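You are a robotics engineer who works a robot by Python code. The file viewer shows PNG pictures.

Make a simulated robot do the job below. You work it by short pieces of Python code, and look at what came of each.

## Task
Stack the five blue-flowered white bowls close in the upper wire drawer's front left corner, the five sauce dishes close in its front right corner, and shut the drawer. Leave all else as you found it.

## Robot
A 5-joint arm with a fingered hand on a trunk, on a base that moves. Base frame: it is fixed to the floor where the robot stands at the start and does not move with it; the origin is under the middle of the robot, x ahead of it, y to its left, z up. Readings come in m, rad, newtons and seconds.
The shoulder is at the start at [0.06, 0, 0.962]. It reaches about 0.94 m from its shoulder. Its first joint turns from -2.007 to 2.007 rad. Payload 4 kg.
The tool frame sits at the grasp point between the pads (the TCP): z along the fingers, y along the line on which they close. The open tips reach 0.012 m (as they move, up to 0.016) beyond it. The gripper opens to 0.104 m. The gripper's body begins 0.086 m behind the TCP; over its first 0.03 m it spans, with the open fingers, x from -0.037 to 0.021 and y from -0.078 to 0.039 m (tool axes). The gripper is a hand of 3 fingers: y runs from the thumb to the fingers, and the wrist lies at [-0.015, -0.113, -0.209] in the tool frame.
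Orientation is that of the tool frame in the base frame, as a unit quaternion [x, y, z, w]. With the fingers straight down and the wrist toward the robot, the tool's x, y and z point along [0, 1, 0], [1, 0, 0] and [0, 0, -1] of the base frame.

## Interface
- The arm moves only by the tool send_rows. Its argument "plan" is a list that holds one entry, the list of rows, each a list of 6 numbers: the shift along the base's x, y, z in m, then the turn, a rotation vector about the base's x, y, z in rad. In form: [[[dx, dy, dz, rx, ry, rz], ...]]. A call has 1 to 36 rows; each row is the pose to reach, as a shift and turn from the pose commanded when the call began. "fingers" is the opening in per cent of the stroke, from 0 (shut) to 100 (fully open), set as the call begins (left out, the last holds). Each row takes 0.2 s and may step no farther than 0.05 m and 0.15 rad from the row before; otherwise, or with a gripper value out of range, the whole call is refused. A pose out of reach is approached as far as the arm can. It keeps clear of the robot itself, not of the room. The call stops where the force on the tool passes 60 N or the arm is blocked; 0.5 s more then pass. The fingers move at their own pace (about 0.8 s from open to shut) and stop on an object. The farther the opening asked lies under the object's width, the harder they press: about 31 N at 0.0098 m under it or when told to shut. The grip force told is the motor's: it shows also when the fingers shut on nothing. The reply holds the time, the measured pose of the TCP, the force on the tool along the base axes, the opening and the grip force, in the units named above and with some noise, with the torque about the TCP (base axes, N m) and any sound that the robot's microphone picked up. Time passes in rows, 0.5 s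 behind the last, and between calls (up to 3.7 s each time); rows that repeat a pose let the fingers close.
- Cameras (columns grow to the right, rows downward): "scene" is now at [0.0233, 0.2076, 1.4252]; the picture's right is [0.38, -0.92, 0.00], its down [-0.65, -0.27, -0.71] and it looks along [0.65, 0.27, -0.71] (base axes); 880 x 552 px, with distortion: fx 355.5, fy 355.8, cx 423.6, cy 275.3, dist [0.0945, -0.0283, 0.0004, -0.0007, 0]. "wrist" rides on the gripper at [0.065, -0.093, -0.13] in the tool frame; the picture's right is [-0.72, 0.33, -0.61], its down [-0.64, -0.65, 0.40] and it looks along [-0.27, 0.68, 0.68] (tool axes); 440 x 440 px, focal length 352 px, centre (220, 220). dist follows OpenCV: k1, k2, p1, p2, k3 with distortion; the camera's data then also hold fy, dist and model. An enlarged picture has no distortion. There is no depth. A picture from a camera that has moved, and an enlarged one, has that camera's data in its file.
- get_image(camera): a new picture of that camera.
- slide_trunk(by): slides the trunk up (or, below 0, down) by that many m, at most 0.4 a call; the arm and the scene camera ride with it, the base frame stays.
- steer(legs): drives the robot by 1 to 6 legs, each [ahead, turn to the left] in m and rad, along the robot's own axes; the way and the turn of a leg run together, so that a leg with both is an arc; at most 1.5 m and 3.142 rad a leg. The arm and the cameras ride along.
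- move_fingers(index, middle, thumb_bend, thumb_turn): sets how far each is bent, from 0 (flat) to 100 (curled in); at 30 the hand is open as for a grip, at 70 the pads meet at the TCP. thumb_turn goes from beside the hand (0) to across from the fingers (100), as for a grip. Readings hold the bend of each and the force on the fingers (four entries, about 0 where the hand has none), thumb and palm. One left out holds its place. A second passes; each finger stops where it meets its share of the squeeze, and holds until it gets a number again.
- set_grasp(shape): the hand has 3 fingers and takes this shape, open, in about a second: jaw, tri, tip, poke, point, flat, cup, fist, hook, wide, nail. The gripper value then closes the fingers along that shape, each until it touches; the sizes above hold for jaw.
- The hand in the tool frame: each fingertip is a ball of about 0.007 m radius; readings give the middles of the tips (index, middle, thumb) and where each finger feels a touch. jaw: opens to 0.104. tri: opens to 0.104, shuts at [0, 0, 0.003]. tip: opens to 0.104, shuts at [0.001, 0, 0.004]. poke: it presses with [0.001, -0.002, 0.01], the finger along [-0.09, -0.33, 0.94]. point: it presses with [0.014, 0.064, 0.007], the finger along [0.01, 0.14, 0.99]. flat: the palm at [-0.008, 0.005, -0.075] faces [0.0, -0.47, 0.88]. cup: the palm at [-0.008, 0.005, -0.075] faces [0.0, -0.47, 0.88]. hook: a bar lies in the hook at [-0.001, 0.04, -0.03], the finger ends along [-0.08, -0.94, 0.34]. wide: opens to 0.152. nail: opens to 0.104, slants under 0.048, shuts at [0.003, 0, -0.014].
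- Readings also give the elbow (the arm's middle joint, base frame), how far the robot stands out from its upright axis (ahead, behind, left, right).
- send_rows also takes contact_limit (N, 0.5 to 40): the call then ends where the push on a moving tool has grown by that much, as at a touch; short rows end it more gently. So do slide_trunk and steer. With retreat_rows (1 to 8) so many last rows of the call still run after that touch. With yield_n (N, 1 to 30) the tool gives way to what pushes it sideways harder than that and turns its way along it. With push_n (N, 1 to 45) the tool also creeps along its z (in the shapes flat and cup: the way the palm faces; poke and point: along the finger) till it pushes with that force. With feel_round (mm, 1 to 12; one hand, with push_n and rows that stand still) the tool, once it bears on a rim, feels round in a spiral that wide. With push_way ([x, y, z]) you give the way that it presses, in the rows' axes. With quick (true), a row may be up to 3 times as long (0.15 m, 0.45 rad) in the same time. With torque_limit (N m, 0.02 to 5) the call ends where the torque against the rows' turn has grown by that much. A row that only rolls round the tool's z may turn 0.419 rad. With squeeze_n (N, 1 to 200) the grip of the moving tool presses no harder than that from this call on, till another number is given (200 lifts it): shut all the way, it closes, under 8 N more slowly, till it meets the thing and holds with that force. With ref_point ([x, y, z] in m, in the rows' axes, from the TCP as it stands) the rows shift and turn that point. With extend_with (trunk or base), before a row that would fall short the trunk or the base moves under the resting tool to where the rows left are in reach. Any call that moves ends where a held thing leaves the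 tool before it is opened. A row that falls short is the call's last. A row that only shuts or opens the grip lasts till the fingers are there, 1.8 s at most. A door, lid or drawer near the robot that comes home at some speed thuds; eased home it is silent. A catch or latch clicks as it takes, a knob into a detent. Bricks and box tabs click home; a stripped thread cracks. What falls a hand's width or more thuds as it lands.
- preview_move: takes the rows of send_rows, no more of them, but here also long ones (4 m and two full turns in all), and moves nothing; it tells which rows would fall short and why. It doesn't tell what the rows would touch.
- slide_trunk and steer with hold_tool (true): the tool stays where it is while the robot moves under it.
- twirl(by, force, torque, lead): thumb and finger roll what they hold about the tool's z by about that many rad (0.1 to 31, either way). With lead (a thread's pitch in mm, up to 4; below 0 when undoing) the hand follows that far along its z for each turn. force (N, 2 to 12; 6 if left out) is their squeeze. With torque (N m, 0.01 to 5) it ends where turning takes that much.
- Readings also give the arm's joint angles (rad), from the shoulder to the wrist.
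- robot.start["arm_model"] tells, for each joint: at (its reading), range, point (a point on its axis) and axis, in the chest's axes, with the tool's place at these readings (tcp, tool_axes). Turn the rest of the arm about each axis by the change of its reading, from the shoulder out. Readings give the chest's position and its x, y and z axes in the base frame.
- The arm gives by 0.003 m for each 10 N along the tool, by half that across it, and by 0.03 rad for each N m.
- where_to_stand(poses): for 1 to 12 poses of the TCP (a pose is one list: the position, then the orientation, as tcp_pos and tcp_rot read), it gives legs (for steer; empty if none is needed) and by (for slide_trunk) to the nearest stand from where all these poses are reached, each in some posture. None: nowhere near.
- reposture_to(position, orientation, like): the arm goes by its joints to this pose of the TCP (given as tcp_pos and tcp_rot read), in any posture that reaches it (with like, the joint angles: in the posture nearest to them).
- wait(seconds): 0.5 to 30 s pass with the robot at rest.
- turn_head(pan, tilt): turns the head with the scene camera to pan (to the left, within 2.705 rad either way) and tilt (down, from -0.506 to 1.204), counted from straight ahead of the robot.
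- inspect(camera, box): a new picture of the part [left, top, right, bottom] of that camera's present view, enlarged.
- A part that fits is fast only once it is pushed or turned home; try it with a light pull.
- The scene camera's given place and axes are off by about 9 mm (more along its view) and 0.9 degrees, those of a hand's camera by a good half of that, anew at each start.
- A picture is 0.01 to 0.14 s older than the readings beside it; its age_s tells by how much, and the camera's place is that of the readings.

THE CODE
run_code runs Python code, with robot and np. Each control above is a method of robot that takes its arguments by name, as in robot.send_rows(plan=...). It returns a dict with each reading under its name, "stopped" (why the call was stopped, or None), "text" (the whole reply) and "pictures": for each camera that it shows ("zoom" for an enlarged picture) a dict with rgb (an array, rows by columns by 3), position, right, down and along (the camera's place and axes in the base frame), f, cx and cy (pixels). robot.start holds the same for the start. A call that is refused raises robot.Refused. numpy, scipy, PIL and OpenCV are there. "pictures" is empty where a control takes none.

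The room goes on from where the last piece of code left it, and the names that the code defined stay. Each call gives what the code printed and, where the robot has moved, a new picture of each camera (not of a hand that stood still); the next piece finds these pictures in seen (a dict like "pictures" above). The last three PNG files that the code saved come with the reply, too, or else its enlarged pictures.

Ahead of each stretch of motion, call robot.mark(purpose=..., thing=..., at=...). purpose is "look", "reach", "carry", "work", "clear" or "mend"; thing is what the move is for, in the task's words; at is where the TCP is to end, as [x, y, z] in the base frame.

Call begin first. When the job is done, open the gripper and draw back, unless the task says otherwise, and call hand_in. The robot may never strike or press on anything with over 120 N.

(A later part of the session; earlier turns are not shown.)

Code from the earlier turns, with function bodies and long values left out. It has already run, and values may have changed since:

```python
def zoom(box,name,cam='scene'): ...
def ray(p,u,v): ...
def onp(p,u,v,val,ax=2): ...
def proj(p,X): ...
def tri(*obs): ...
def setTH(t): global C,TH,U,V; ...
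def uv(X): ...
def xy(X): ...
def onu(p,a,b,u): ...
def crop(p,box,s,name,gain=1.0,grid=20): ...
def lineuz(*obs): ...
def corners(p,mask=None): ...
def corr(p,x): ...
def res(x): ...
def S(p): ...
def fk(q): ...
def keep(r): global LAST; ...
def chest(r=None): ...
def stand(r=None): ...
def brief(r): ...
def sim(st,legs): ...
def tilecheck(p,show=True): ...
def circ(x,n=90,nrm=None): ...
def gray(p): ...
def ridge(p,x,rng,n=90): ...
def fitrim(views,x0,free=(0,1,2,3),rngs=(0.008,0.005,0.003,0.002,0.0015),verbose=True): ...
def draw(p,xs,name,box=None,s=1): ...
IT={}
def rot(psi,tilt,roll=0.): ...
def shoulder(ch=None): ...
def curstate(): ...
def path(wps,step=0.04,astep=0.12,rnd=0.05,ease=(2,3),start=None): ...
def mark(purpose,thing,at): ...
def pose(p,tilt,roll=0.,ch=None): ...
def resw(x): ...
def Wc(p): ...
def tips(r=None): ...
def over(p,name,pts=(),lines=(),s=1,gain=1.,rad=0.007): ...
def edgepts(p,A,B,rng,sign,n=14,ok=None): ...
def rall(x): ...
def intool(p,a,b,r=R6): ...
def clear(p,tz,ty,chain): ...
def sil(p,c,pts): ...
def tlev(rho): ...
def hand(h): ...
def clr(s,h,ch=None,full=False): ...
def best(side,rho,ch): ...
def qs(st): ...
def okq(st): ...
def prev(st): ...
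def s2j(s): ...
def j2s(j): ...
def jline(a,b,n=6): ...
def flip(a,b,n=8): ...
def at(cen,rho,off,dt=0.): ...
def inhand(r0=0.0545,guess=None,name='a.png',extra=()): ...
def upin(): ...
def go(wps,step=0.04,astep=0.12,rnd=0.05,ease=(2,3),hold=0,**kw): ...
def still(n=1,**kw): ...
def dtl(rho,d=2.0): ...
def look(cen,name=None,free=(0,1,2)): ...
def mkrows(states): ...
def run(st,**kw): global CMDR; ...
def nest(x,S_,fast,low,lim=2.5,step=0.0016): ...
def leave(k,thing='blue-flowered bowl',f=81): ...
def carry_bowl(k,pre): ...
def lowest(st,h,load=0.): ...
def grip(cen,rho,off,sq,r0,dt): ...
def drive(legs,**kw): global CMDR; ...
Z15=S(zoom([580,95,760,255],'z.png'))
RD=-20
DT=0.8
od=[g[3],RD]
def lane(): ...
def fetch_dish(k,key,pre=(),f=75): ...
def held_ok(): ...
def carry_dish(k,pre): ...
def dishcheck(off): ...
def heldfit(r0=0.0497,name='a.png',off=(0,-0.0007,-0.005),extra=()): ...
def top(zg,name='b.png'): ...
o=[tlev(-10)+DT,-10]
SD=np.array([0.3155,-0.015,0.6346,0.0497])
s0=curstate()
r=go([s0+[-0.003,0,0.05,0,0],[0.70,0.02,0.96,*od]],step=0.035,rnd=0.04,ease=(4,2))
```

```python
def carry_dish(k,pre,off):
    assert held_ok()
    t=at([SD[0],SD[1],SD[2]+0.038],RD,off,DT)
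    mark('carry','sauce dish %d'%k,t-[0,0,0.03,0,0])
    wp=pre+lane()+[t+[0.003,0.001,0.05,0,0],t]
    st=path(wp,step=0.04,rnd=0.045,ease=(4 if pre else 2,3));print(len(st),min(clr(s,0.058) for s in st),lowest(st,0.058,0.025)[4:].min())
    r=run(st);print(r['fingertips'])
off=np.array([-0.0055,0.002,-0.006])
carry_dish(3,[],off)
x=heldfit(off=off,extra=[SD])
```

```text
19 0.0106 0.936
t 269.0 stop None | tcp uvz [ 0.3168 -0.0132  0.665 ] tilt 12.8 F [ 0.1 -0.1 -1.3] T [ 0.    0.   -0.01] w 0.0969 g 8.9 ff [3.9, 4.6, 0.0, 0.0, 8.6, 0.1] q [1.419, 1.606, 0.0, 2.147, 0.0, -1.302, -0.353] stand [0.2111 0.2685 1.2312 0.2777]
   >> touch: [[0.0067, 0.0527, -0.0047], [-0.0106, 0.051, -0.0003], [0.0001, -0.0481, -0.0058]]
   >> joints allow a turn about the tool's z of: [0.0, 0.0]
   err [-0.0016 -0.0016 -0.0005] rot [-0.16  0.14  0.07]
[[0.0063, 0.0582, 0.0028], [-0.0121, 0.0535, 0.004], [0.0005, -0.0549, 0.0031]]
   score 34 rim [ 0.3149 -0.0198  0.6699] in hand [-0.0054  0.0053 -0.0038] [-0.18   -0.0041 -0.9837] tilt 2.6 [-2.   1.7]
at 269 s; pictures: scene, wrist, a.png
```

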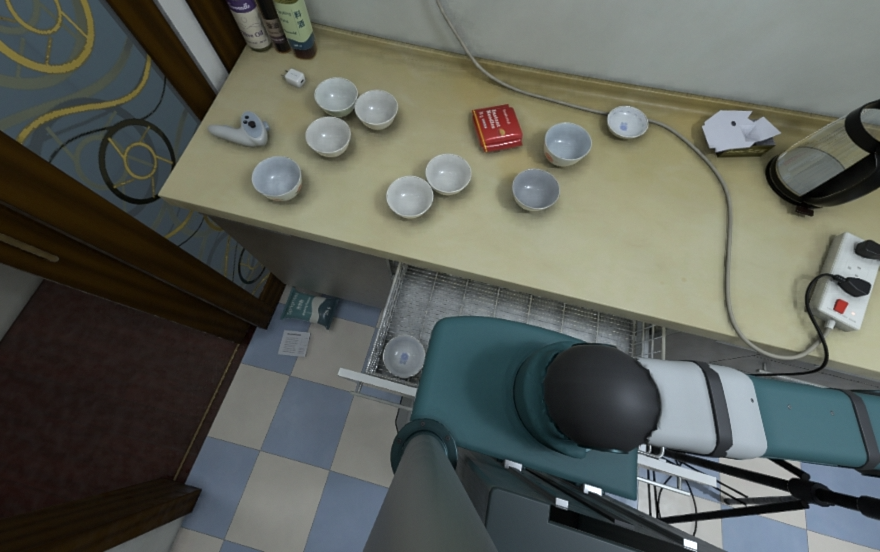

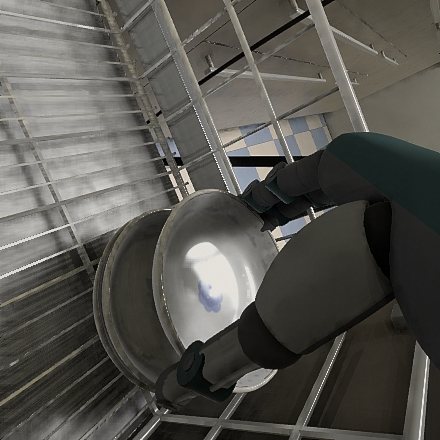

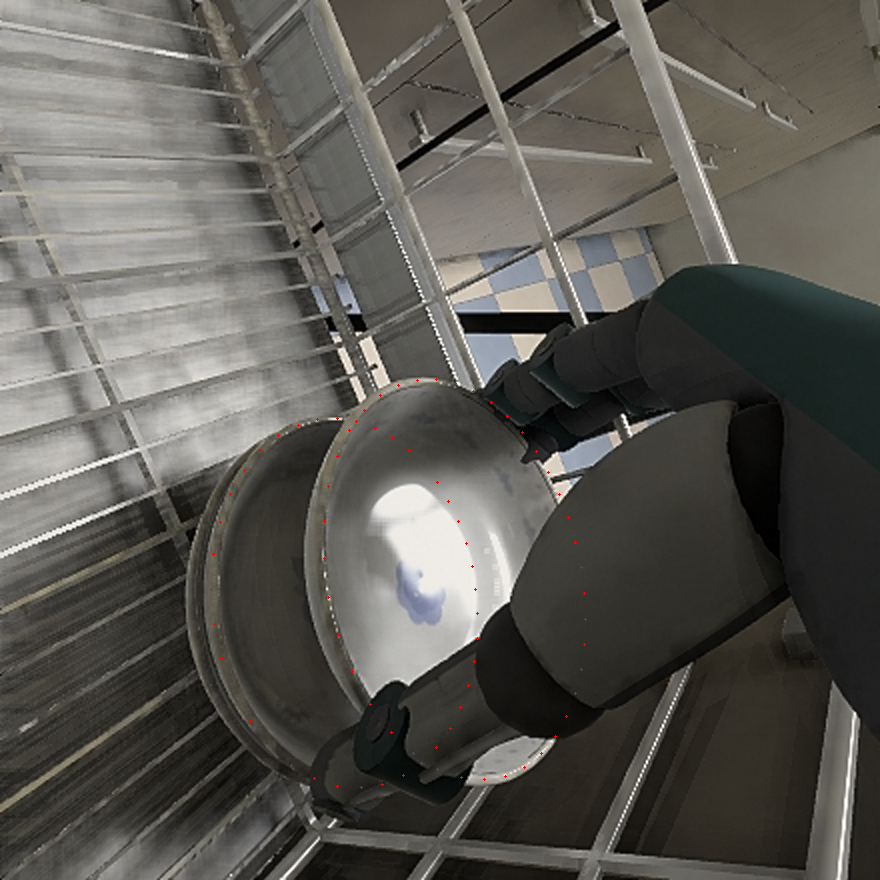

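```python
def nest_dish(k,off,rho=RD):
    global o,SD
    t1=at([SD[0],SD[1],SD[2]+0.021],rho,off,DT);t2=t1-[0,0,0.017,0,0];o=list(t1[3:]);print(clr(t2,0.0625,full=True))
    go([t1],step=0.009,astep=0.06,ease=(1,1))
    r=go([t2],step=0.0016,ease=(0,0),contact_limit=2.5);hgt=uv(r['tcp_pos'])[2]-off[2]-SD[2];print('rim over stack %.4f'%hgt)
    assert r['stopped'] and hgt<0.018
    leave(k,'sauce dish',74)
    return top(SD[2]+0.0085)
xt=nest_dish(3,np.array([-0.0055,0.0027,-0.0052]))
```

```text
{'panel': (0.0094, 'wrist'), 'front': (0.0225, 'fl'), 'left': (0.4624, 'cam'), 'right': (0.0072, 'mD'), 'counter': (0.1583, 'cam')}
t 270.1 stop None | tcp uvz [ 0.3196 -0.0107  0.6508] tilt 12.7 F [ 0.   0.  -0.6] T [ 0.    0.01 -0.01] w 0.0977 g 9.4 ff [3.4, 4.6, 0.0, 0.0, 8.3, 0.0] q [1.415, 1.651, 0.0, 2.1, 0.0, -1.302, -0.351] stand [0.2111 0.2685 1.2312 0.2777]
   >> touch: [[0.0066, 0.0507, -0.0062], [-0.0109, 0.0512, -0.0002], [-0.0009, -0.0484, -0.0051]]
   >> joints allow a turn about the tool's z of: [0.0, 0.0]
   err [0.0014 0.0001 0.0015] rot [-0.15  0.03  0.06]
t 272.3 stop stopped in row 9: the force on the tool changed by as much as was asked; the commanded pose now lies on the row's line, as far along as the tool got | tcp uvz [ 0.3196 -0.0112  0.64  ] tilt 12.8 F [-0.1 -0.1  0.6] T [-0.03  0.01 -0.03] w 0.0971 g 9.0 ff [3.8, 5.2, 0.0, 0.0, 8.7, 0.0] q [1.417, 1.677, 0.0, 2.07, 0.0, -1.299, -0.353] stand [0.2111 0.2685 1.2312 0.2777]
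   >> touch: [[0.0061, 0.0516, -0.0058], [-0.011, 0.052, 0.0022], [0.0004, -0.048, -0.0048]]
   >> joints allow a turn about the tool's z of: [0.0, 0.0]
   >> stopped in row 9: the force on the tool changed by as much as was asked; the commanded pose now lies on the row's line, as far along as the tool got
   err [ 0.0013 -0.0004  0.0077] rot [-0.38  0.01  0.08]
rim over stack 0.0106
t 273.6 stop None | tcp uvz [ 0.3195 -0.0113  0.6399] tilt 12.7 F [1.6 0.4 0.1] T [ 0.05 -0.06  0.01] w 0.1131 g 0.0 ff [0.0, 0.0, 0.1, 0.1, 0.1, 0.0] q [1.417, 1.677, 0.0, 2.07, 0.0, -1.297, -0.353] stand [0.2111 0.2685 1.2312 0.2777]
   >> mean force: [0.1, 0.18, 0.01]
   >> joints allow a turn about the tool's z of: [0.0, 0.0]
   fit [ 0.3152 -0.0167  0.6406  0.0497 -0.0029  0.02  ] n [47] med 0.12
   top tilt [-0.2  1.1]
at 274 s; pictures: scene, wrist, b.png
```

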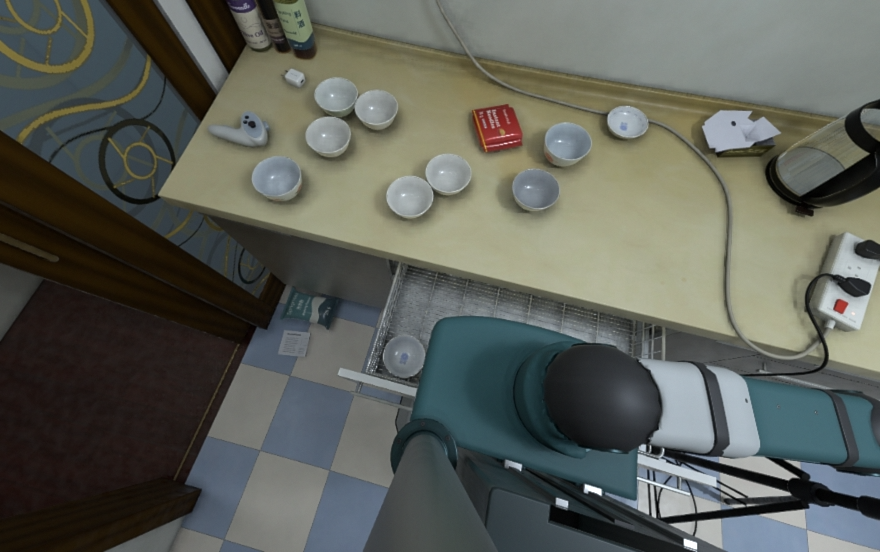

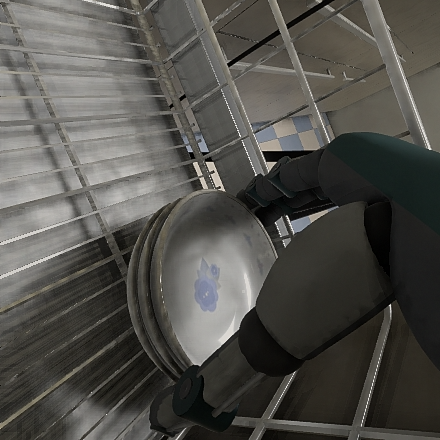

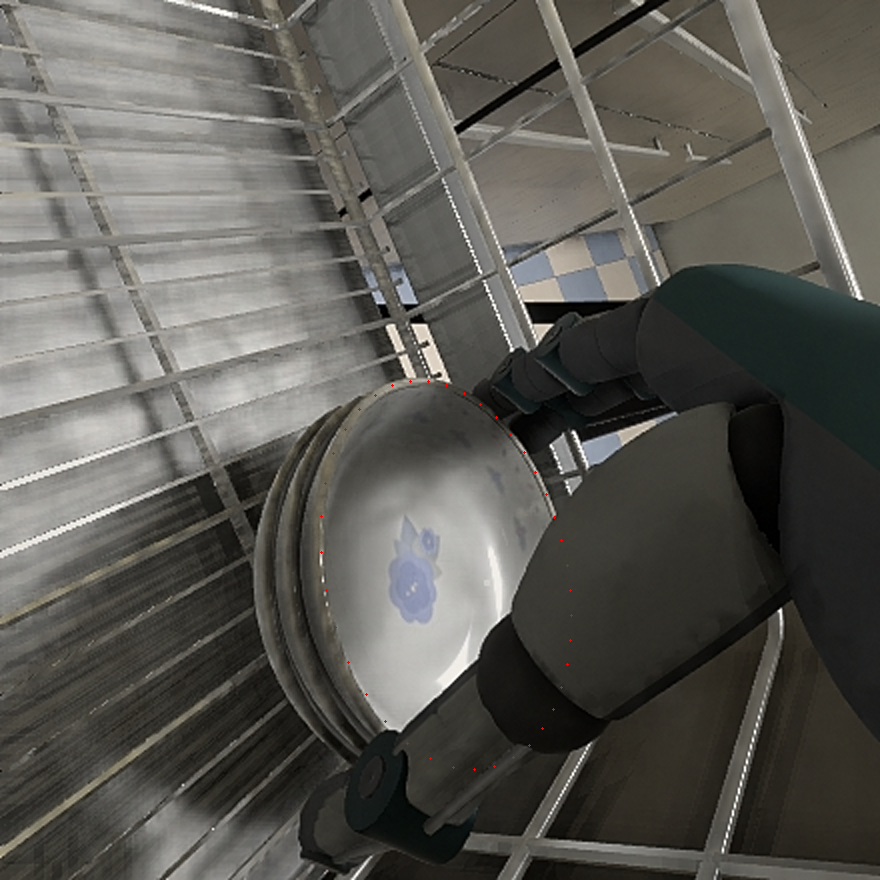

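```python
SD=np.array([0.3154,-0.0155,0.6425,0.0497]);OFFS=np.array([-0.0045,-0.001,-0.0075])
def fetch_dish(k,key,pre=(),f=None,direct=False):
    d=IT[key]+[-0.001,0.0015,0,0];g=at(d,RD,OFFS,DT)
    mark('reach','sauce dish %d'%k,g)
    dr=g[:2]-(curstate()[:2] if direct else [0.50,-0.08]);dr/=np.linalg.norm(dr)
    wp=list(pre)+([] if direct else [[0.328,-0.012,0.775,*od],[0.365,-0.07,0.85,*od],[0.425,-0.095,0.955,*od],[0.56,-0.075,0.975,*od]])+[g+[-0.015*dr[0],-0.015*dr[1],0.065,0,0],g+[0,0,0.028,0,0]]
    st=path(wp,step=0.045,rnd=0.045,ease=(3,3));print(len(st),[clr(s,0.063) for s in st[:8]],lowest(st,0.064)[:-2].min())
    run(st,**({'fingers':f} if f else {}))
    x=look(d,'a.png',free=(0,1));assert np.abs(x-d).max()<0.005,x-d
    return grip((x+d)/2,RD,OFFS,9,0.0497,DT)
s0=curstate();s0[3:]=od
G,x,Wp=fetch_dish(4,'D4',pre=[s0+[0.0005,-0.0015,0.022,0,0],s0+[0.003,0.0,0.08,0,0]])
```

```text
26 [0.0057, 0.0054, 0.0061, 0.0146, 0.0441, 0.0691, 0.0895, 0.0856] 0.95
t 279.3 stop None | tcp uvz [1.0271 0.1253 0.9299] tilt 12.7 F [ 1.1 -1.2 -0.4] T [0.01 0.02 0.  ] w 0.1138 g 0.1 ff [0.1, 0.0, 0.0, 0.1, 0.1, 0.0] q [0.197, 1.243, 0.0, 0.93, 0.0, 0.274, -0.351] stand [0.211  0.2686 1.2312 0.2777]
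   >> joints allow a turn about the tool's z of: [0.0, 0.0]
   err [-0.0003  0.0014 -0.0008] rot [-0.08 -0.15  0.12]
   fit [1.0279 0.122  0.911  0.0497] n [59] med 0.16
   vs expected [0.0014 0.0009 0.    ]
t 280.5 stop None | tcp uvz [1.0283 0.1235 0.9019] tilt 12.7 F [0.4 0.2 0.1] T [-0.02 -0.03  0.03] w 0.1138 g 0.0 ff [0.0, 0.0, 0.1, 0.0, 0.0, 0.1] q [0.197, 1.311, 0.0, 0.878, 0.0, 0.258, -0.353] stand [0.2112 0.2686 1.2312 0.2777]
   >> joints allow a turn about the tool's z of: [0.0, 0.0]
   err [ 0.0002 -0.0009 -0.0008] rot [-0.08 -0.15  0.08]
t 281.6 stop None | tcp uvz [1.0291 0.124  0.9032] tilt 12.8 F [ 0.3 -0.1  2.4] T [ 0.01  0.02 -0.03] w 0.0984 g 8.1 ff [2.0, 1.2, 0.0, 0.0, 2.2, 0.1] q [0.197, 1.309, 0.0, 0.88, 0.0, 0.258, -0.351] stand [0.211  0.2687 1.2312 0.2777]
   >> mean force: [-0.05, 0.01, 0.95]
   >> touch: [[0.0065, 0.0473, -0.0078], [-0.0102, 0.0466, 0.0012], [0.0006, -0.0517, -0.0082]]
   >> joints allow a turn about the tool's z of: [0.0, 0.0]
t 282.2 stop None | tcp uvz [1.0291 0.1244 0.9037] tilt 12.9 F [-0.5 -1.1  2.4] T [ 0.03 -0.09  0.03] w 0.0941 g 4.9 ff [5.8, 1.1, 0.0, 0.0, 6.5, 0.0] q [0.197, 1.307, 0.0, 0.883, 0.0, 0.255, -0.351] stand [0.2108 0.2686 1.2312 0.2777]
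   >> mean force: [-0.19, 0.32, 2.87]
   >> touch: [[0.0068, 0.0483, -0.0069], [-0.0113, 0.0471, 0.0009], [0.0007, -0.052, -0.0081]]
   >> joints allow a turn about the tool's z of: [0.0, 0.0]
[[0.0059, 0.0579, 0.0029], [-0.0102, 0.0513, 0.004], [0.0, -0.0597, 0.0016]]
   fit [ 1.0264  0.1225  0.9121  0.0497 -0.0301  0.0083] n [58] med 0.07
   in hand: centre [-0.0035 -0.0027 -0.0079] normal [-0.1932  0.0335 -0.9806] tilt in room 1.8 deg [-1.7  0.5]
at 282 s; pictures: scene, wrist, a.png
```

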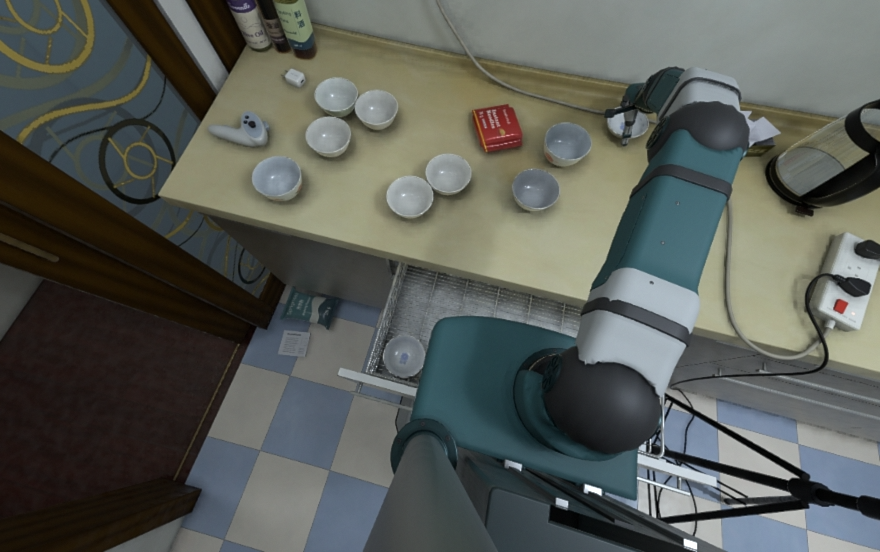

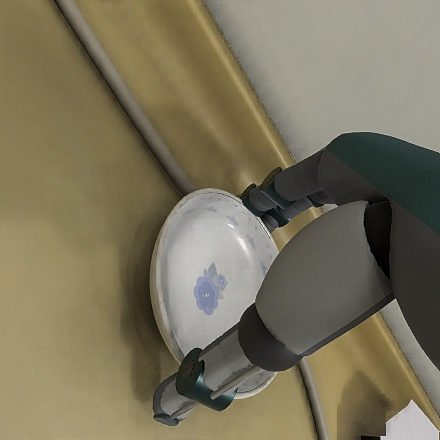

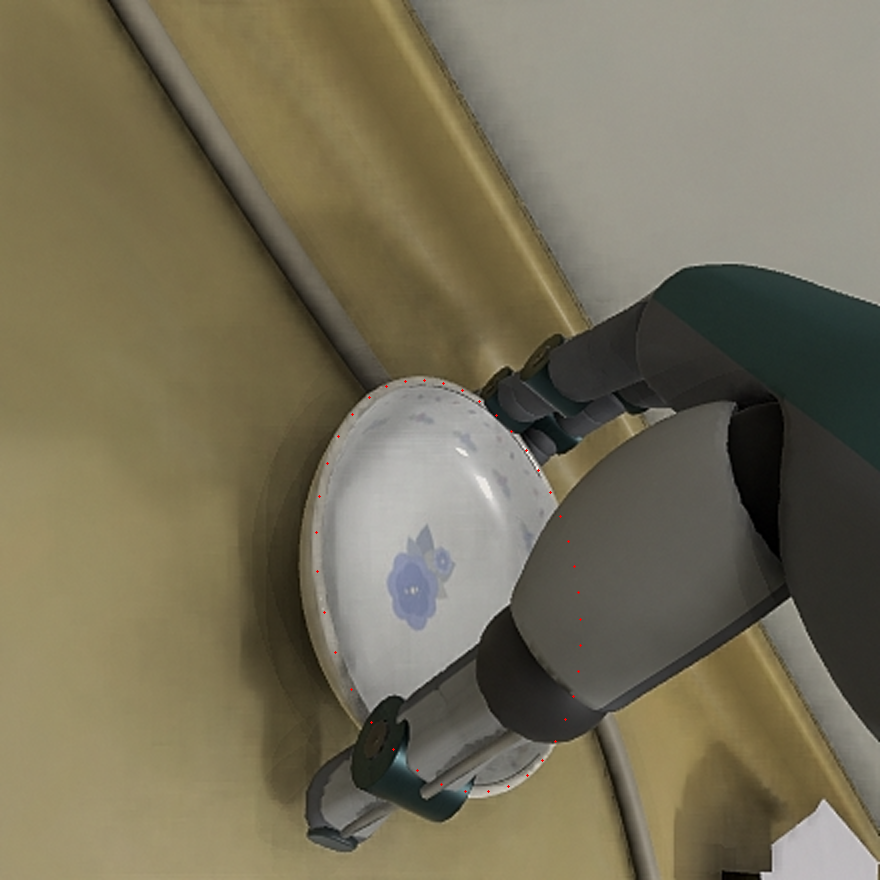

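```python
s0=curstate();s0[3:]=od
mark('carry','sauce dish 4',[0.318,-0.014,0.645])
r=go([s0+[-0.003,0,0.04,0,0]],step=0.014,ease=(2,1));print(r['fingertips'])
x=heldfit(off=(-0.0035,-0.002,-0.007))
```

```text
t 283.6 stop stopped in row 5: the held thing left the tool; the commanded pose is now the measured one | tcp uvz [1.0251 0.1253 0.9345] tilt 12.8 F [ 0.2 -0.9 -0.6] T [-0.04 -0.02 -0.01] w 0.088 g 9.0 ff [0.0, 0.0, 0.0, 0.0, 0.0, 0.1] q [0.197, 1.229, 0.0, 0.946, 0.0, 0.272, -0.351] stand [0.2111 0.2685 1.2312 0.2777]
   >> joints allow a turn about the tool's z of: [0.0, 0.0]
   >> stopped in row 5: the held thing left the tool; the commanded pose is now the measured one
   err [-0.001   0.0009 -0.0092] rot [-0.17 -0.22  0.12]
[[0.006, 0.046, 0.0057], [-0.0108, 0.0439, 0.0037], [-0.0005, -0.0408, 0.0053]]
   score 15 rim [1.0249 0.1256 0.9417] in hand [-0.0013 -0.0001 -0.007 ] [-0.1793  0.0055 -0.9838] tilt 2.5 [-2.4 -0.9]
at 285 s; pictures: scene, wrist, a.png
```

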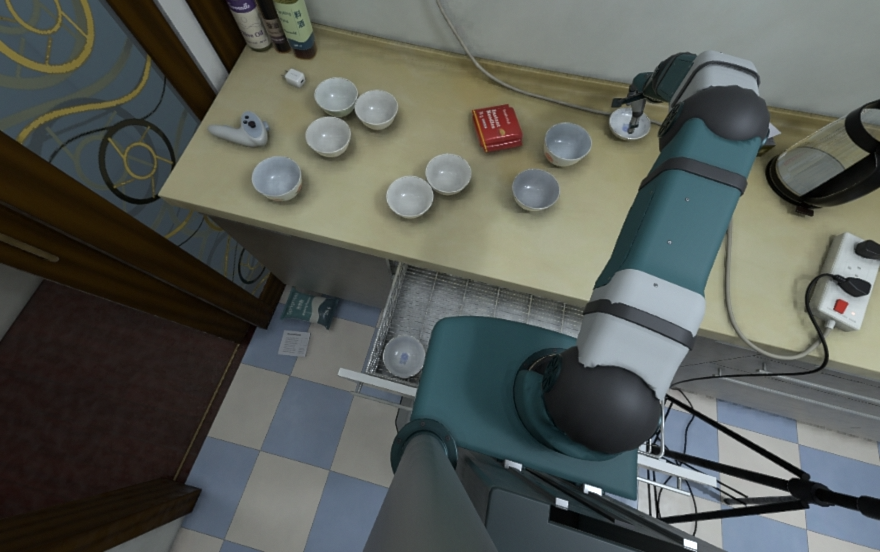

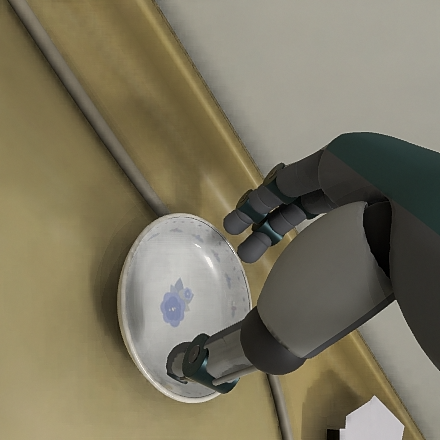

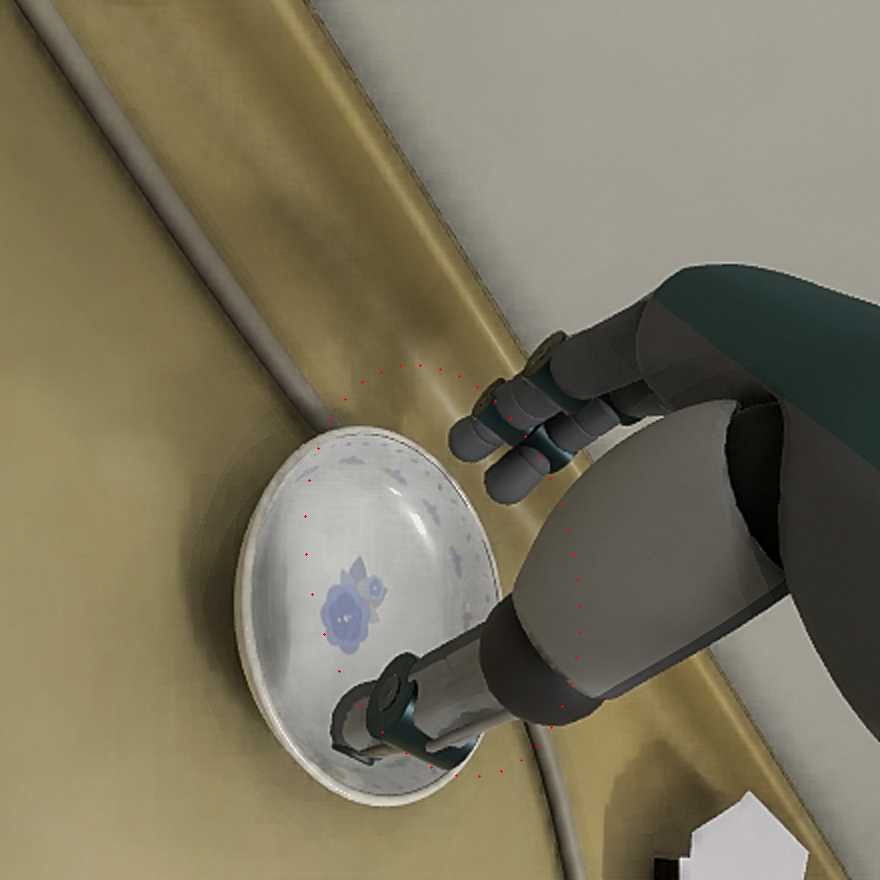

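```python
W17=Wc(seen['wrist']);Q17=S(seen['scene'])
xn=fitrim([W17],np.r_[1.025,0.117,0.911,0.0497],free=(0,1),rngs=(0.008,0.005,0.003,0.002,0.001))
xn2=fitrim([W17],np.r_[xn,0,0],free=(0,1,2,4,5),rngs=(0.002,0.001));print(np.degrees(xn2[4:]))
for z in(0.884,0.886,0.89):
    print(z,'wrist',[uv(onp(W17,a,b,z)).round(4).tolist() for a,b in((120,158),(158,210),(272,352),(283,420))])
    print(z,'scene',[uv(onp(Z15,a,b,z)).round(4).tolist() for a,b in((160,51),(235,65),(376,91),(420,108))])
print('cove line',uv(onp(W17,10,100,0.881)),uv(onp(W17,100,210,0.881)))
Z17=S(zoom([580,85,690,155],'z0.png'));Z18=Wc(zoom([60,120,340,400],'z1.png','wrist'))
```

```text
fit [1.0235 0.1161 0.911  0.0497] n [74] med 0.2
   fit [ 1.0237  0.116   0.9106  0.0497 -0.0051  0.0067] n [72] med 0.11
[-0.2926  0.3836]
0.884 wrist [[1.0679, 0.1985, 0.884], [1.0663, 0.1589, 0.884], [1.0698, 0.0101, 0.884], [1.0352, -0.025, 0.884]]
0.884 scene [[1.0688, 0.2226, 0.884], [1.0699, 0.1631, 0.884], [1.0723, 0.0529, 0.884], [1.064, 0.0185, 0.884]]
0.886 wrist [[1.0659, 0.1987, 0.886], [1.0645, 0.1595, 0.886], [1.0678, 0.0126, 0.886], [1.0337, -0.0221, 0.886]]
0.886 scene [[1.0665, 0.2232, 0.886], [1.0677, 0.1639, 0.886], [1.0701, 0.0539, 0.886], [1.0618, 0.0197, 0.886]]
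0.89 wrist [[1.0621, 0.199, 0.89], [1.0607, 0.1608, 0.89], [1.064, 0.0175, 0.89], [1.0307, -0.0163, 0.89]]
0.89 scene [[1.0621, 0.2244, 0.89], [1.0633, 0.1654, 0.89], [1.0657, 0.056, 0.89], [1.0574, 0.0219, 0.89]]
cove line [1.0357 0.2523 0.881 ] [1.0342 0.1834 0.881 ]
at 287 s; pictures: z0.png, z1.png
```

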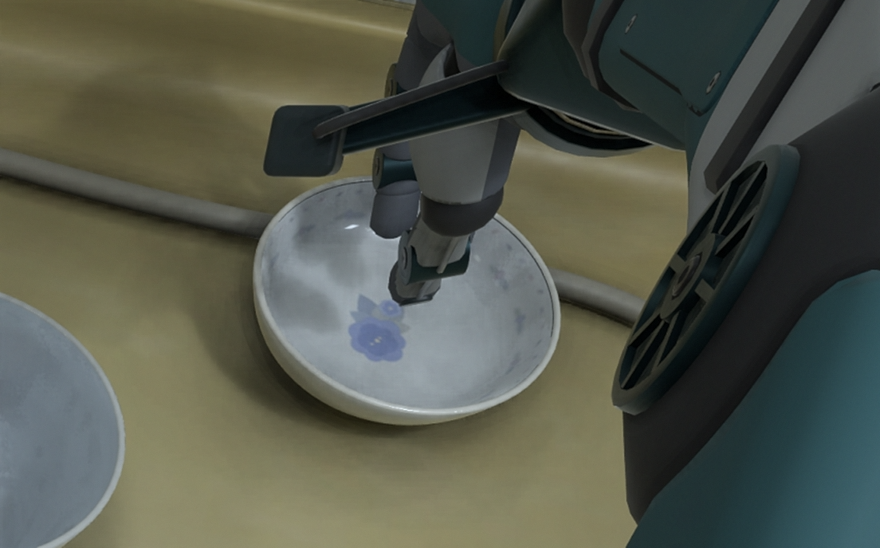

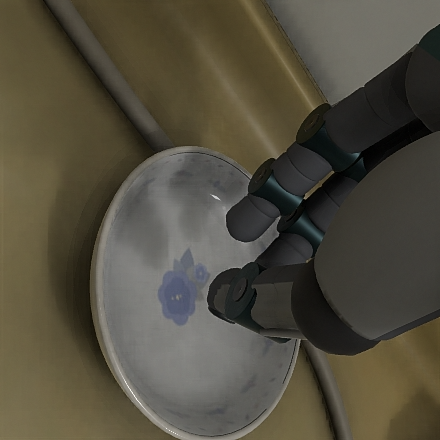

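```python
OFFS=np.array([-0.005,0.001,-0.008])
cen=np.array([1.0235,0.116,0.911]);g=at(cen,RD,OFFS,DT)
mark('mend','sauce dish 4',g)
st=path([g+[0,0,0.028,0,0]],step=0.004,ease=(0,0));st=np.vstack([st]+[st[-1:]]*max(0,4-len(st)))
r=run(st,fingers=76);print(r['fingertips'])
assert r['width']>0.11
x=look(np.r_[cen,0.0497],'a.png',free=(0,1))
G,x,Wp=grip((x[:3]+cen)/2,RD,OFFS,10,0.0497,DT)
```

```text
t 287.9 stop None | tcp uvz [1.0222 0.1173 0.9297] tilt 12.8 F [-0.  -0.1  0.8] T [-0.01 -0.02  0.01] w 0.112 g 0.0 ff [0.1, 0.0, 0.0, 0.0, 0.0, 0.0] q [0.206, 1.23, 0.0, 0.955, 0.0, 0.262, -0.353] stand [0.2112 0.2685 1.2312 0.2777]
   >> joints allow a turn about the tool's z of: [0.0, 0.0]
   err [-0.0002 -0.0017 -0.0004] rot [-0.17 -0.28 -0.01]
[[0.0063, 0.0614, 0.0014], [-0.011, 0.0651, 0.0007], [-0.0002, -0.0653, -0.0015]]
   fit [1.0225 0.1162 0.911  0.0497] n [55] med 0.09
   vs expected [-0.001   0.0002  0.    ]
t 289.0 stop None | tcp uvz [1.0223 0.1205 0.9021] tilt 12.8 F [-0.2  0.9  0.2] T [-0.02 -0.02 -0.03] w 0.112 g 0.1 ff [0.3, 0.1, 0.1, 0.0, 0.0, 0.1] q [0.202, 1.293, 0.0, 0.915, 0.0, 0.237, -0.349] stand [0.2111 0.2685 1.2312 0.2777]
   >> joints allow a turn about the tool's z of: [0.0, 0.0]
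   err [0.0004 0.0014 0.    ] rot [-0.18 -0.27  0.09]
t 290.1 stop None | tcp uvz [1.0224 0.1203 0.9019] tilt 12.9 F [-0.4 -0.5  0.8] T [0.   0.01 0.04] w 0.1016 g 8.9 ff [0.1, 1.3, 0.0, 0.1, 1.3, 0.0] q [0.204, 1.293, 0.0, 0.913, 0.0, 0.239, -0.349] stand [0.2112 0.2686 1.2312 0.2777]
   >> mean force: [-0.16, 0.03, 0.33]
   >> touch: [-, [-0.0093, 0.0478, -0.0008], [-0.0009, -0.0507, -0.0096]]
   >> joints allow a turn about the tool's z of: [0.0, 0.0]
t 290.7 stop None | tcp uvz [1.0223 0.1205 0.9025] tilt 12.7 F [-0.1 -0.1  1.5] T [ 0.05 -0.01 -0.01] w 0.0983 g 10.4 ff [6.8, 5.5, 0.0, 0.0, 10.7, 0.1] q [0.202, 1.293, 0.0, 0.915, 0.0, 0.241, -0.349] stand [0.2112 0.2685 1.2312 0.2777]
   >> mean force: [-0.08, 0.4, 0.74]
   >> touch: [[0.005, 0.0506, -0.0087], [-0.0109, 0.0489, -0.0002], [-0.0001, -0.0483, -0.0085]]
   >> joints allow a turn about the tool's z of: [0.0, 0.0]
[[0.0062, 0.0571, 0.0028], [-0.0111, 0.053, 0.0034], [-0.0006, -0.0582, 0.0022]]
   fit [ 1.0227  0.1163  0.911   0.0497 -0.0122  0.0047] n [59] med 0.1
   in hand: centre [-0.006   0.0001 -0.0074] normal [-0.2077  0.0225 -0.9779] tilt in room 0.7 deg [-0.7  0.3]
at 291 s; pictures: scene, wrist, a.png
```

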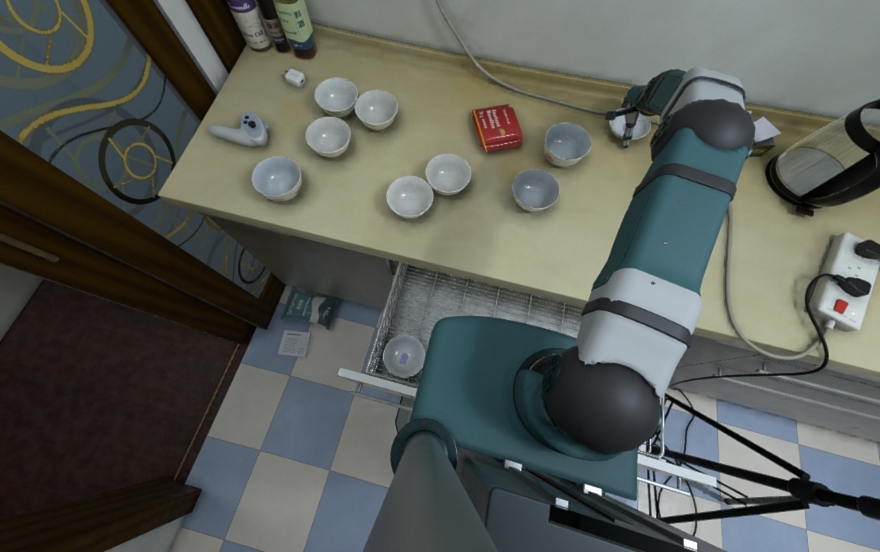

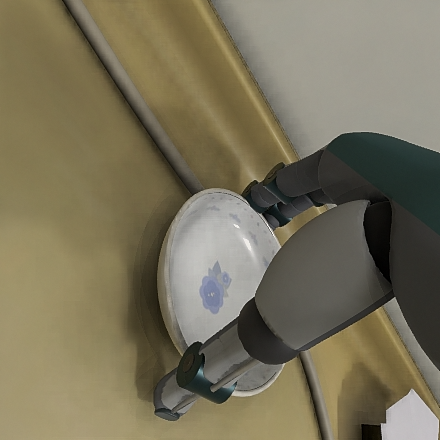

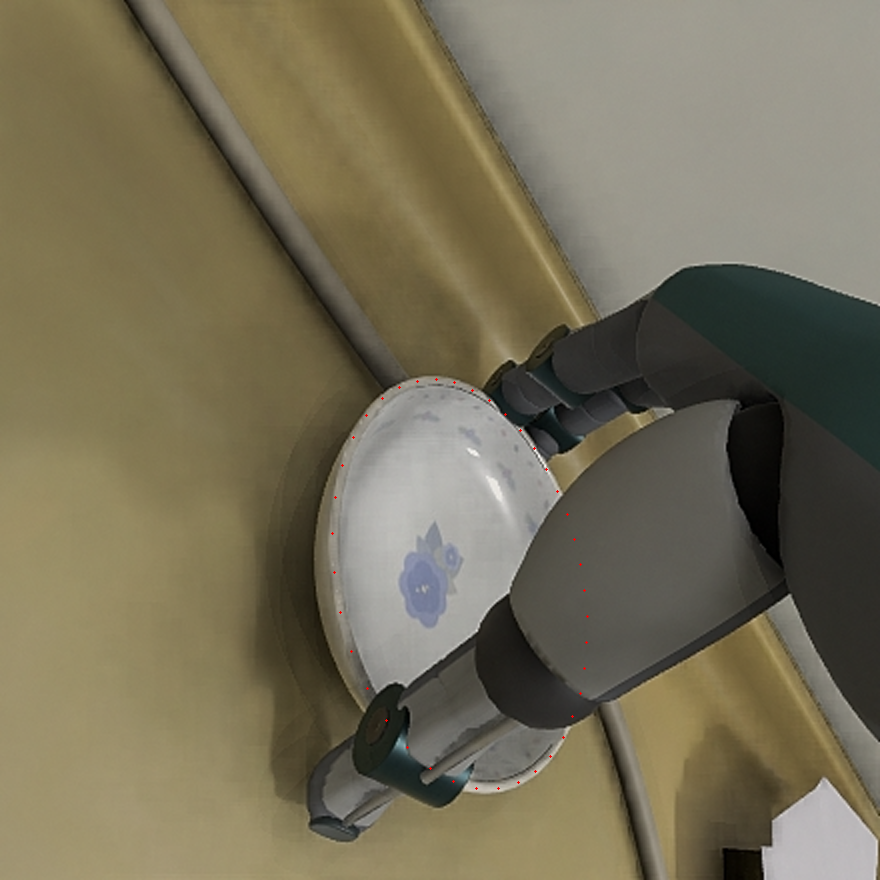

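```python
s0=curstate();s0[3:]=od
mark('carry','sauce dish 4',[0.318,-0.014,0.645])
r=go([s0+[-0.003,0,0.045,0,0],[0.72,0.0,0.955,*od]],step=0.035,rnd=0.04,ease=(4,2));print(r['fingertips'])
x=heldfit(off=(-0.005,0.001,-0.007))
```

```text
t 294.1 stop None | tcp uvz [0.7198 0.0001 0.9557] tilt 12.9 F [-0.3  0.1 -0.8] T [0.03 0.   0.01] w 0.0927 g 10.1 ff [6.8, 5.0, 0.0, 0.0, 10.9, 0.0] q [0.548, 0.658, 0.0, 2.114, 0.0, -0.332, -0.351] stand [0.2113 0.2685 1.2312 0.2777]
   >> touch: [[0.0063, 0.0503, -0.0083], [-0.0099, 0.0493, 0.0009], [-0.0006, -0.0492, -0.0086]]
   >> joints allow a turn about the tool's z of: [0.0, 0.0]
   err [-0.0002  0.0001  0.0007] rot [-0.4  -0.38  0.04]
[[0.0068, 0.0572, 0.0028], [-0.0111, 0.053, 0.0034], [-0.0008, -0.0574, 0.0013]]
   score 39 rim [ 0.7186 -0.0052  0.9649] in hand [-0.0073  0.0004 -0.0077] [-0.2016  0.0371 -0.9788] tilt 1.5 [-0.9  1.2]
at 294 s; pictures: scene, wrist, a.png
```

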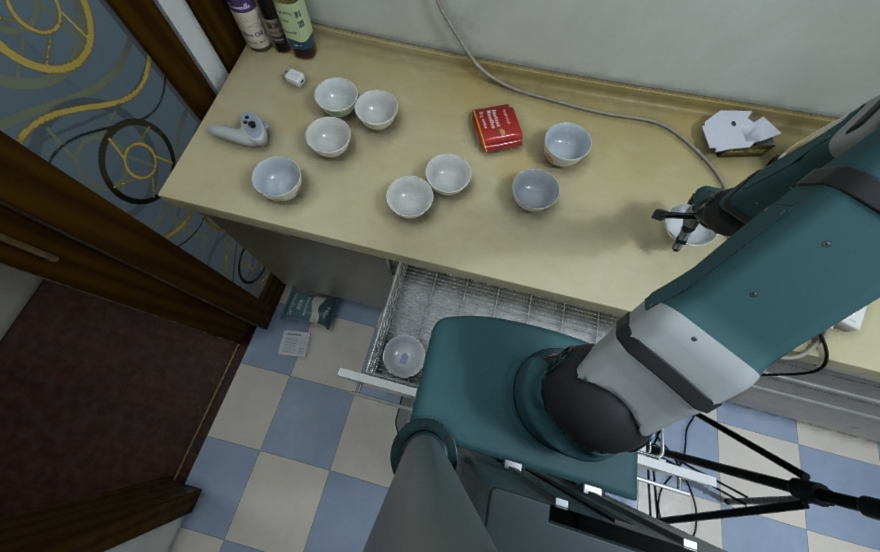

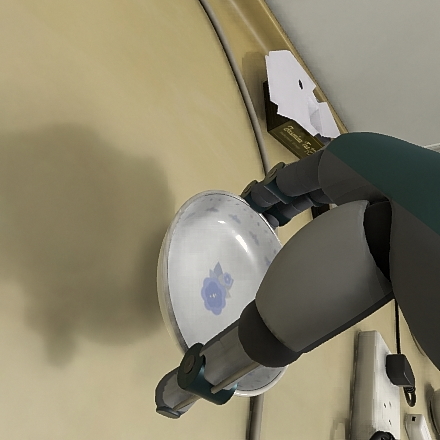

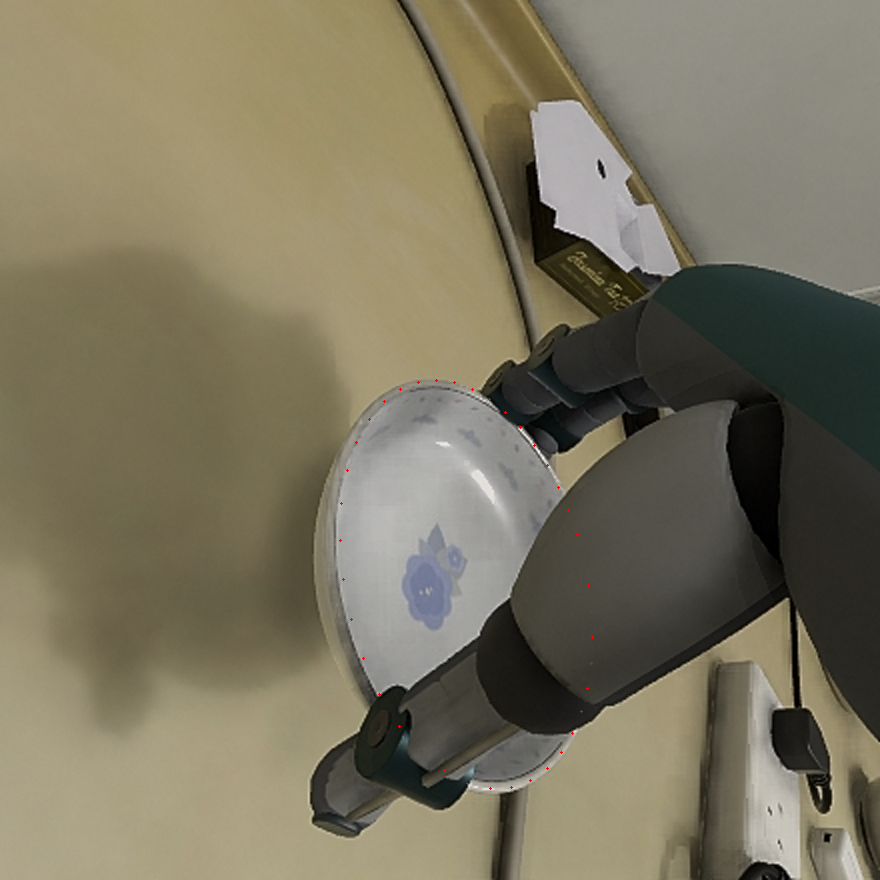

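```python
off=np.array([-0.0065,0.0008,-0.008])
carry_dish(4,[],off)
x=heldfit(off=off,extra=[SD])
```

```text
19 0.0092 0.936
t 298.3 stop None | tcp uvz [ 0.3186 -0.0137  0.6709] tilt 12.9 F [ 0.5 -0.1 -1. ] T [ 0.01  0.02 -0.01] w 0.0959 g 9.3 ff [5.7, 5.1, 0.1, 0.1, 9.9, 0.0] q [1.415, 1.595, 0.0, 2.166, 0.0, -1.321, -0.353] stand [0.2112 0.2684 1.2312 0.2777]
   >> touch: [[0.0055, 0.0499, -0.0089], [-0.0115, 0.0484, 0.0019], [-0.0011, -0.0489, -0.0077]]
   >> joints allow a turn about the tool's z of: [0.0, 0.0]
   err [-0.0007 -0.0007 -0.0004] rot [-0.72 -0.01  0.02]
[[0.0058, 0.0573, 0.0027], [-0.0111, 0.053, 0.0034], [-0.0013, -0.0581, 0.0019]]
   score 41 rim [ 0.3124 -0.0188  0.6744] in hand [-0.0084  0.0021 -0.0016] [-0.081  -0.0356 -0.9961] tilt 8.9 [-6.6  6. ]
at 298 s; pictures: scene, wrist, a.png
```

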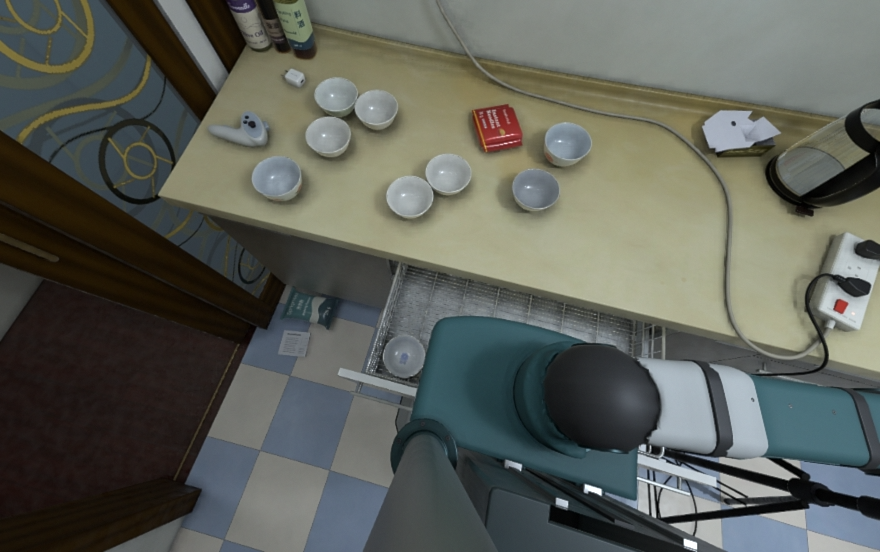

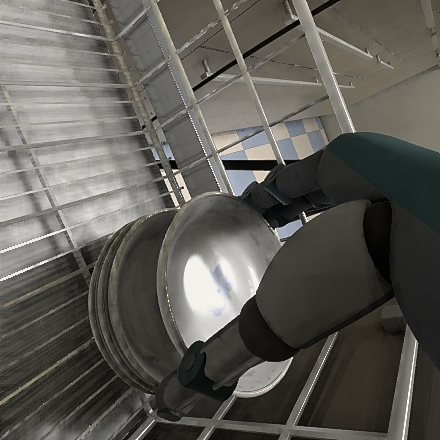

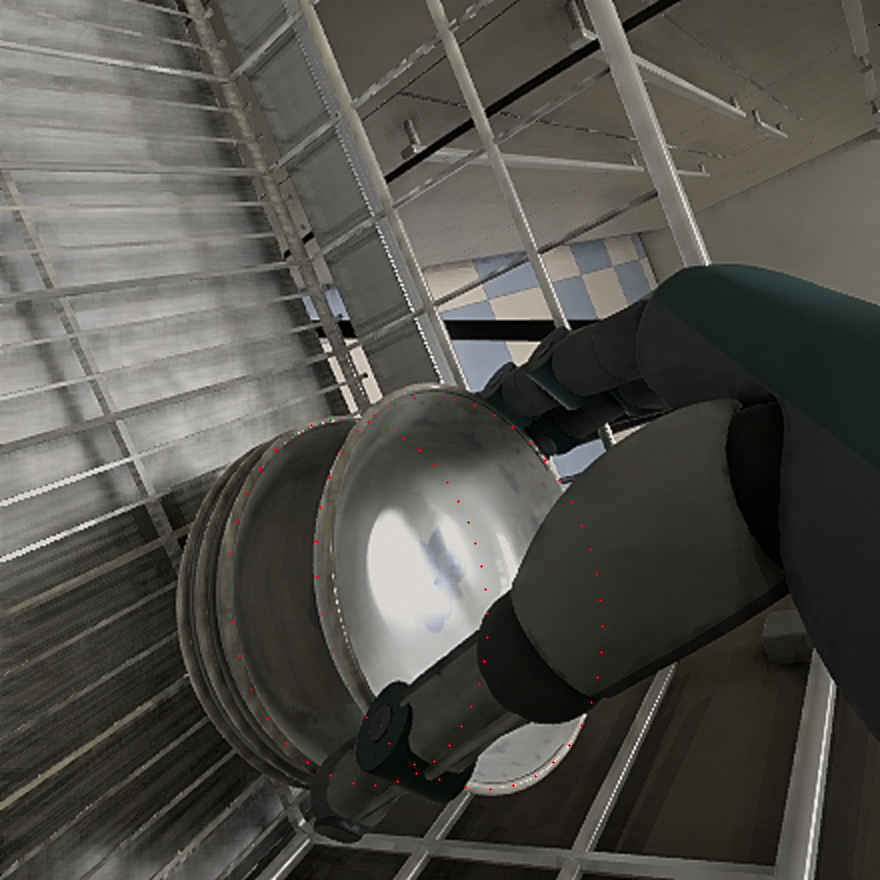

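```python
xt=nest_dish(4,np.array([-0.0085,0.0008,-0.008]))
```

```text
{'panel': (0.0121, 'wrist'), 'front': (0.0269, 'fl'), 'left': (0.4634, 'cam'), 'right': (0.0062, 'mD'), 'counter': (0.1548, 'cam')}
t 299.2 stop None | tcp uvz [ 0.3215 -0.013   0.6537] tilt 12.9 F [ 0.2 -0.8 -1.1] T [ 0.    0.01 -0.05] w 0.0958 g 9.7 ff [5.6, 5.1, 0.1, 0.0, 9.8, 0.1] q [1.408, 1.641, 0.0, 2.112, 0.0, -1.311, -0.353] stand [0.2112 0.2684 1.2312 0.2777]
   >> touch: [[0.005, 0.0491, -0.0082], [-0.0109, 0.049, 0.0019], [-0.001, -0.0491, -0.0083]]
   >> joints allow a turn about the tool's z of: [0.0, 0.0]
   err [ 0.0005 -0.0009 -0.0001] rot [-0.67  0.02  0.13]
t 301.0 stop stopped in row 7: the force on the tool changed by as much as was asked; the commanded pose now lies on the row's line, as far along as the tool got | tcp uvz [ 0.3223 -0.0111  0.6477] tilt 12.9 F [0.3 0.1 0.6] T [-0.05 -0.06  0.04] w 0.0957 g 9.8 ff [5.6, 5.7, 0.0, 0.1, 9.1, 0.0] q [1.405, 1.662, 0.0, 2.091, 0.0, -1.312, -0.351] stand [0.2111 0.2685 1.2311 0.2777]
   >> touch: [[0.0051, 0.0498, -0.0085], [-0.0101, 0.0491, 0.0038], [-0.0001, -0.0494, -0.008]]
   >> joints allow a turn about the tool's z of: [0.0, 0.0]
   >> stopped in row 7: the force on the tool changed by as much as was asked; the commanded pose now lies on the row's line, as far along as the tool got
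   err [0.0013 0.001  0.0109] rot [-0.78 -0.11  0.14]
rim over stack 0.0132
t 302.4 stop None | tcp uvz [ 0.3222 -0.0111  0.6477] tilt 12.8 F [ 0.4 -0.3 -0.4] T [-0.01 -0.01 -0.02] w 0.1091 g 0.1 ff [0.0, 0.0, 0.0, 0.0, 0.0, 0.0] q [1.407, 1.66, 0.0, 2.091, 0.0, -1.309, -0.351] stand [0.2111 0.2685 1.2312 0.2777]
   >> mean force: [-0.11, 0.22, 0.08]
   >> joints allow a turn about the tool's z of: [0.0, 0.0]
   fit [ 0.3153 -0.0147  0.6525  0.0497  0.0267 -0.004 ] n [45] med 0.14
   top tilt [ 1.5 -0.2]
at 302 s; pictures: scene, wrist, b.png
```

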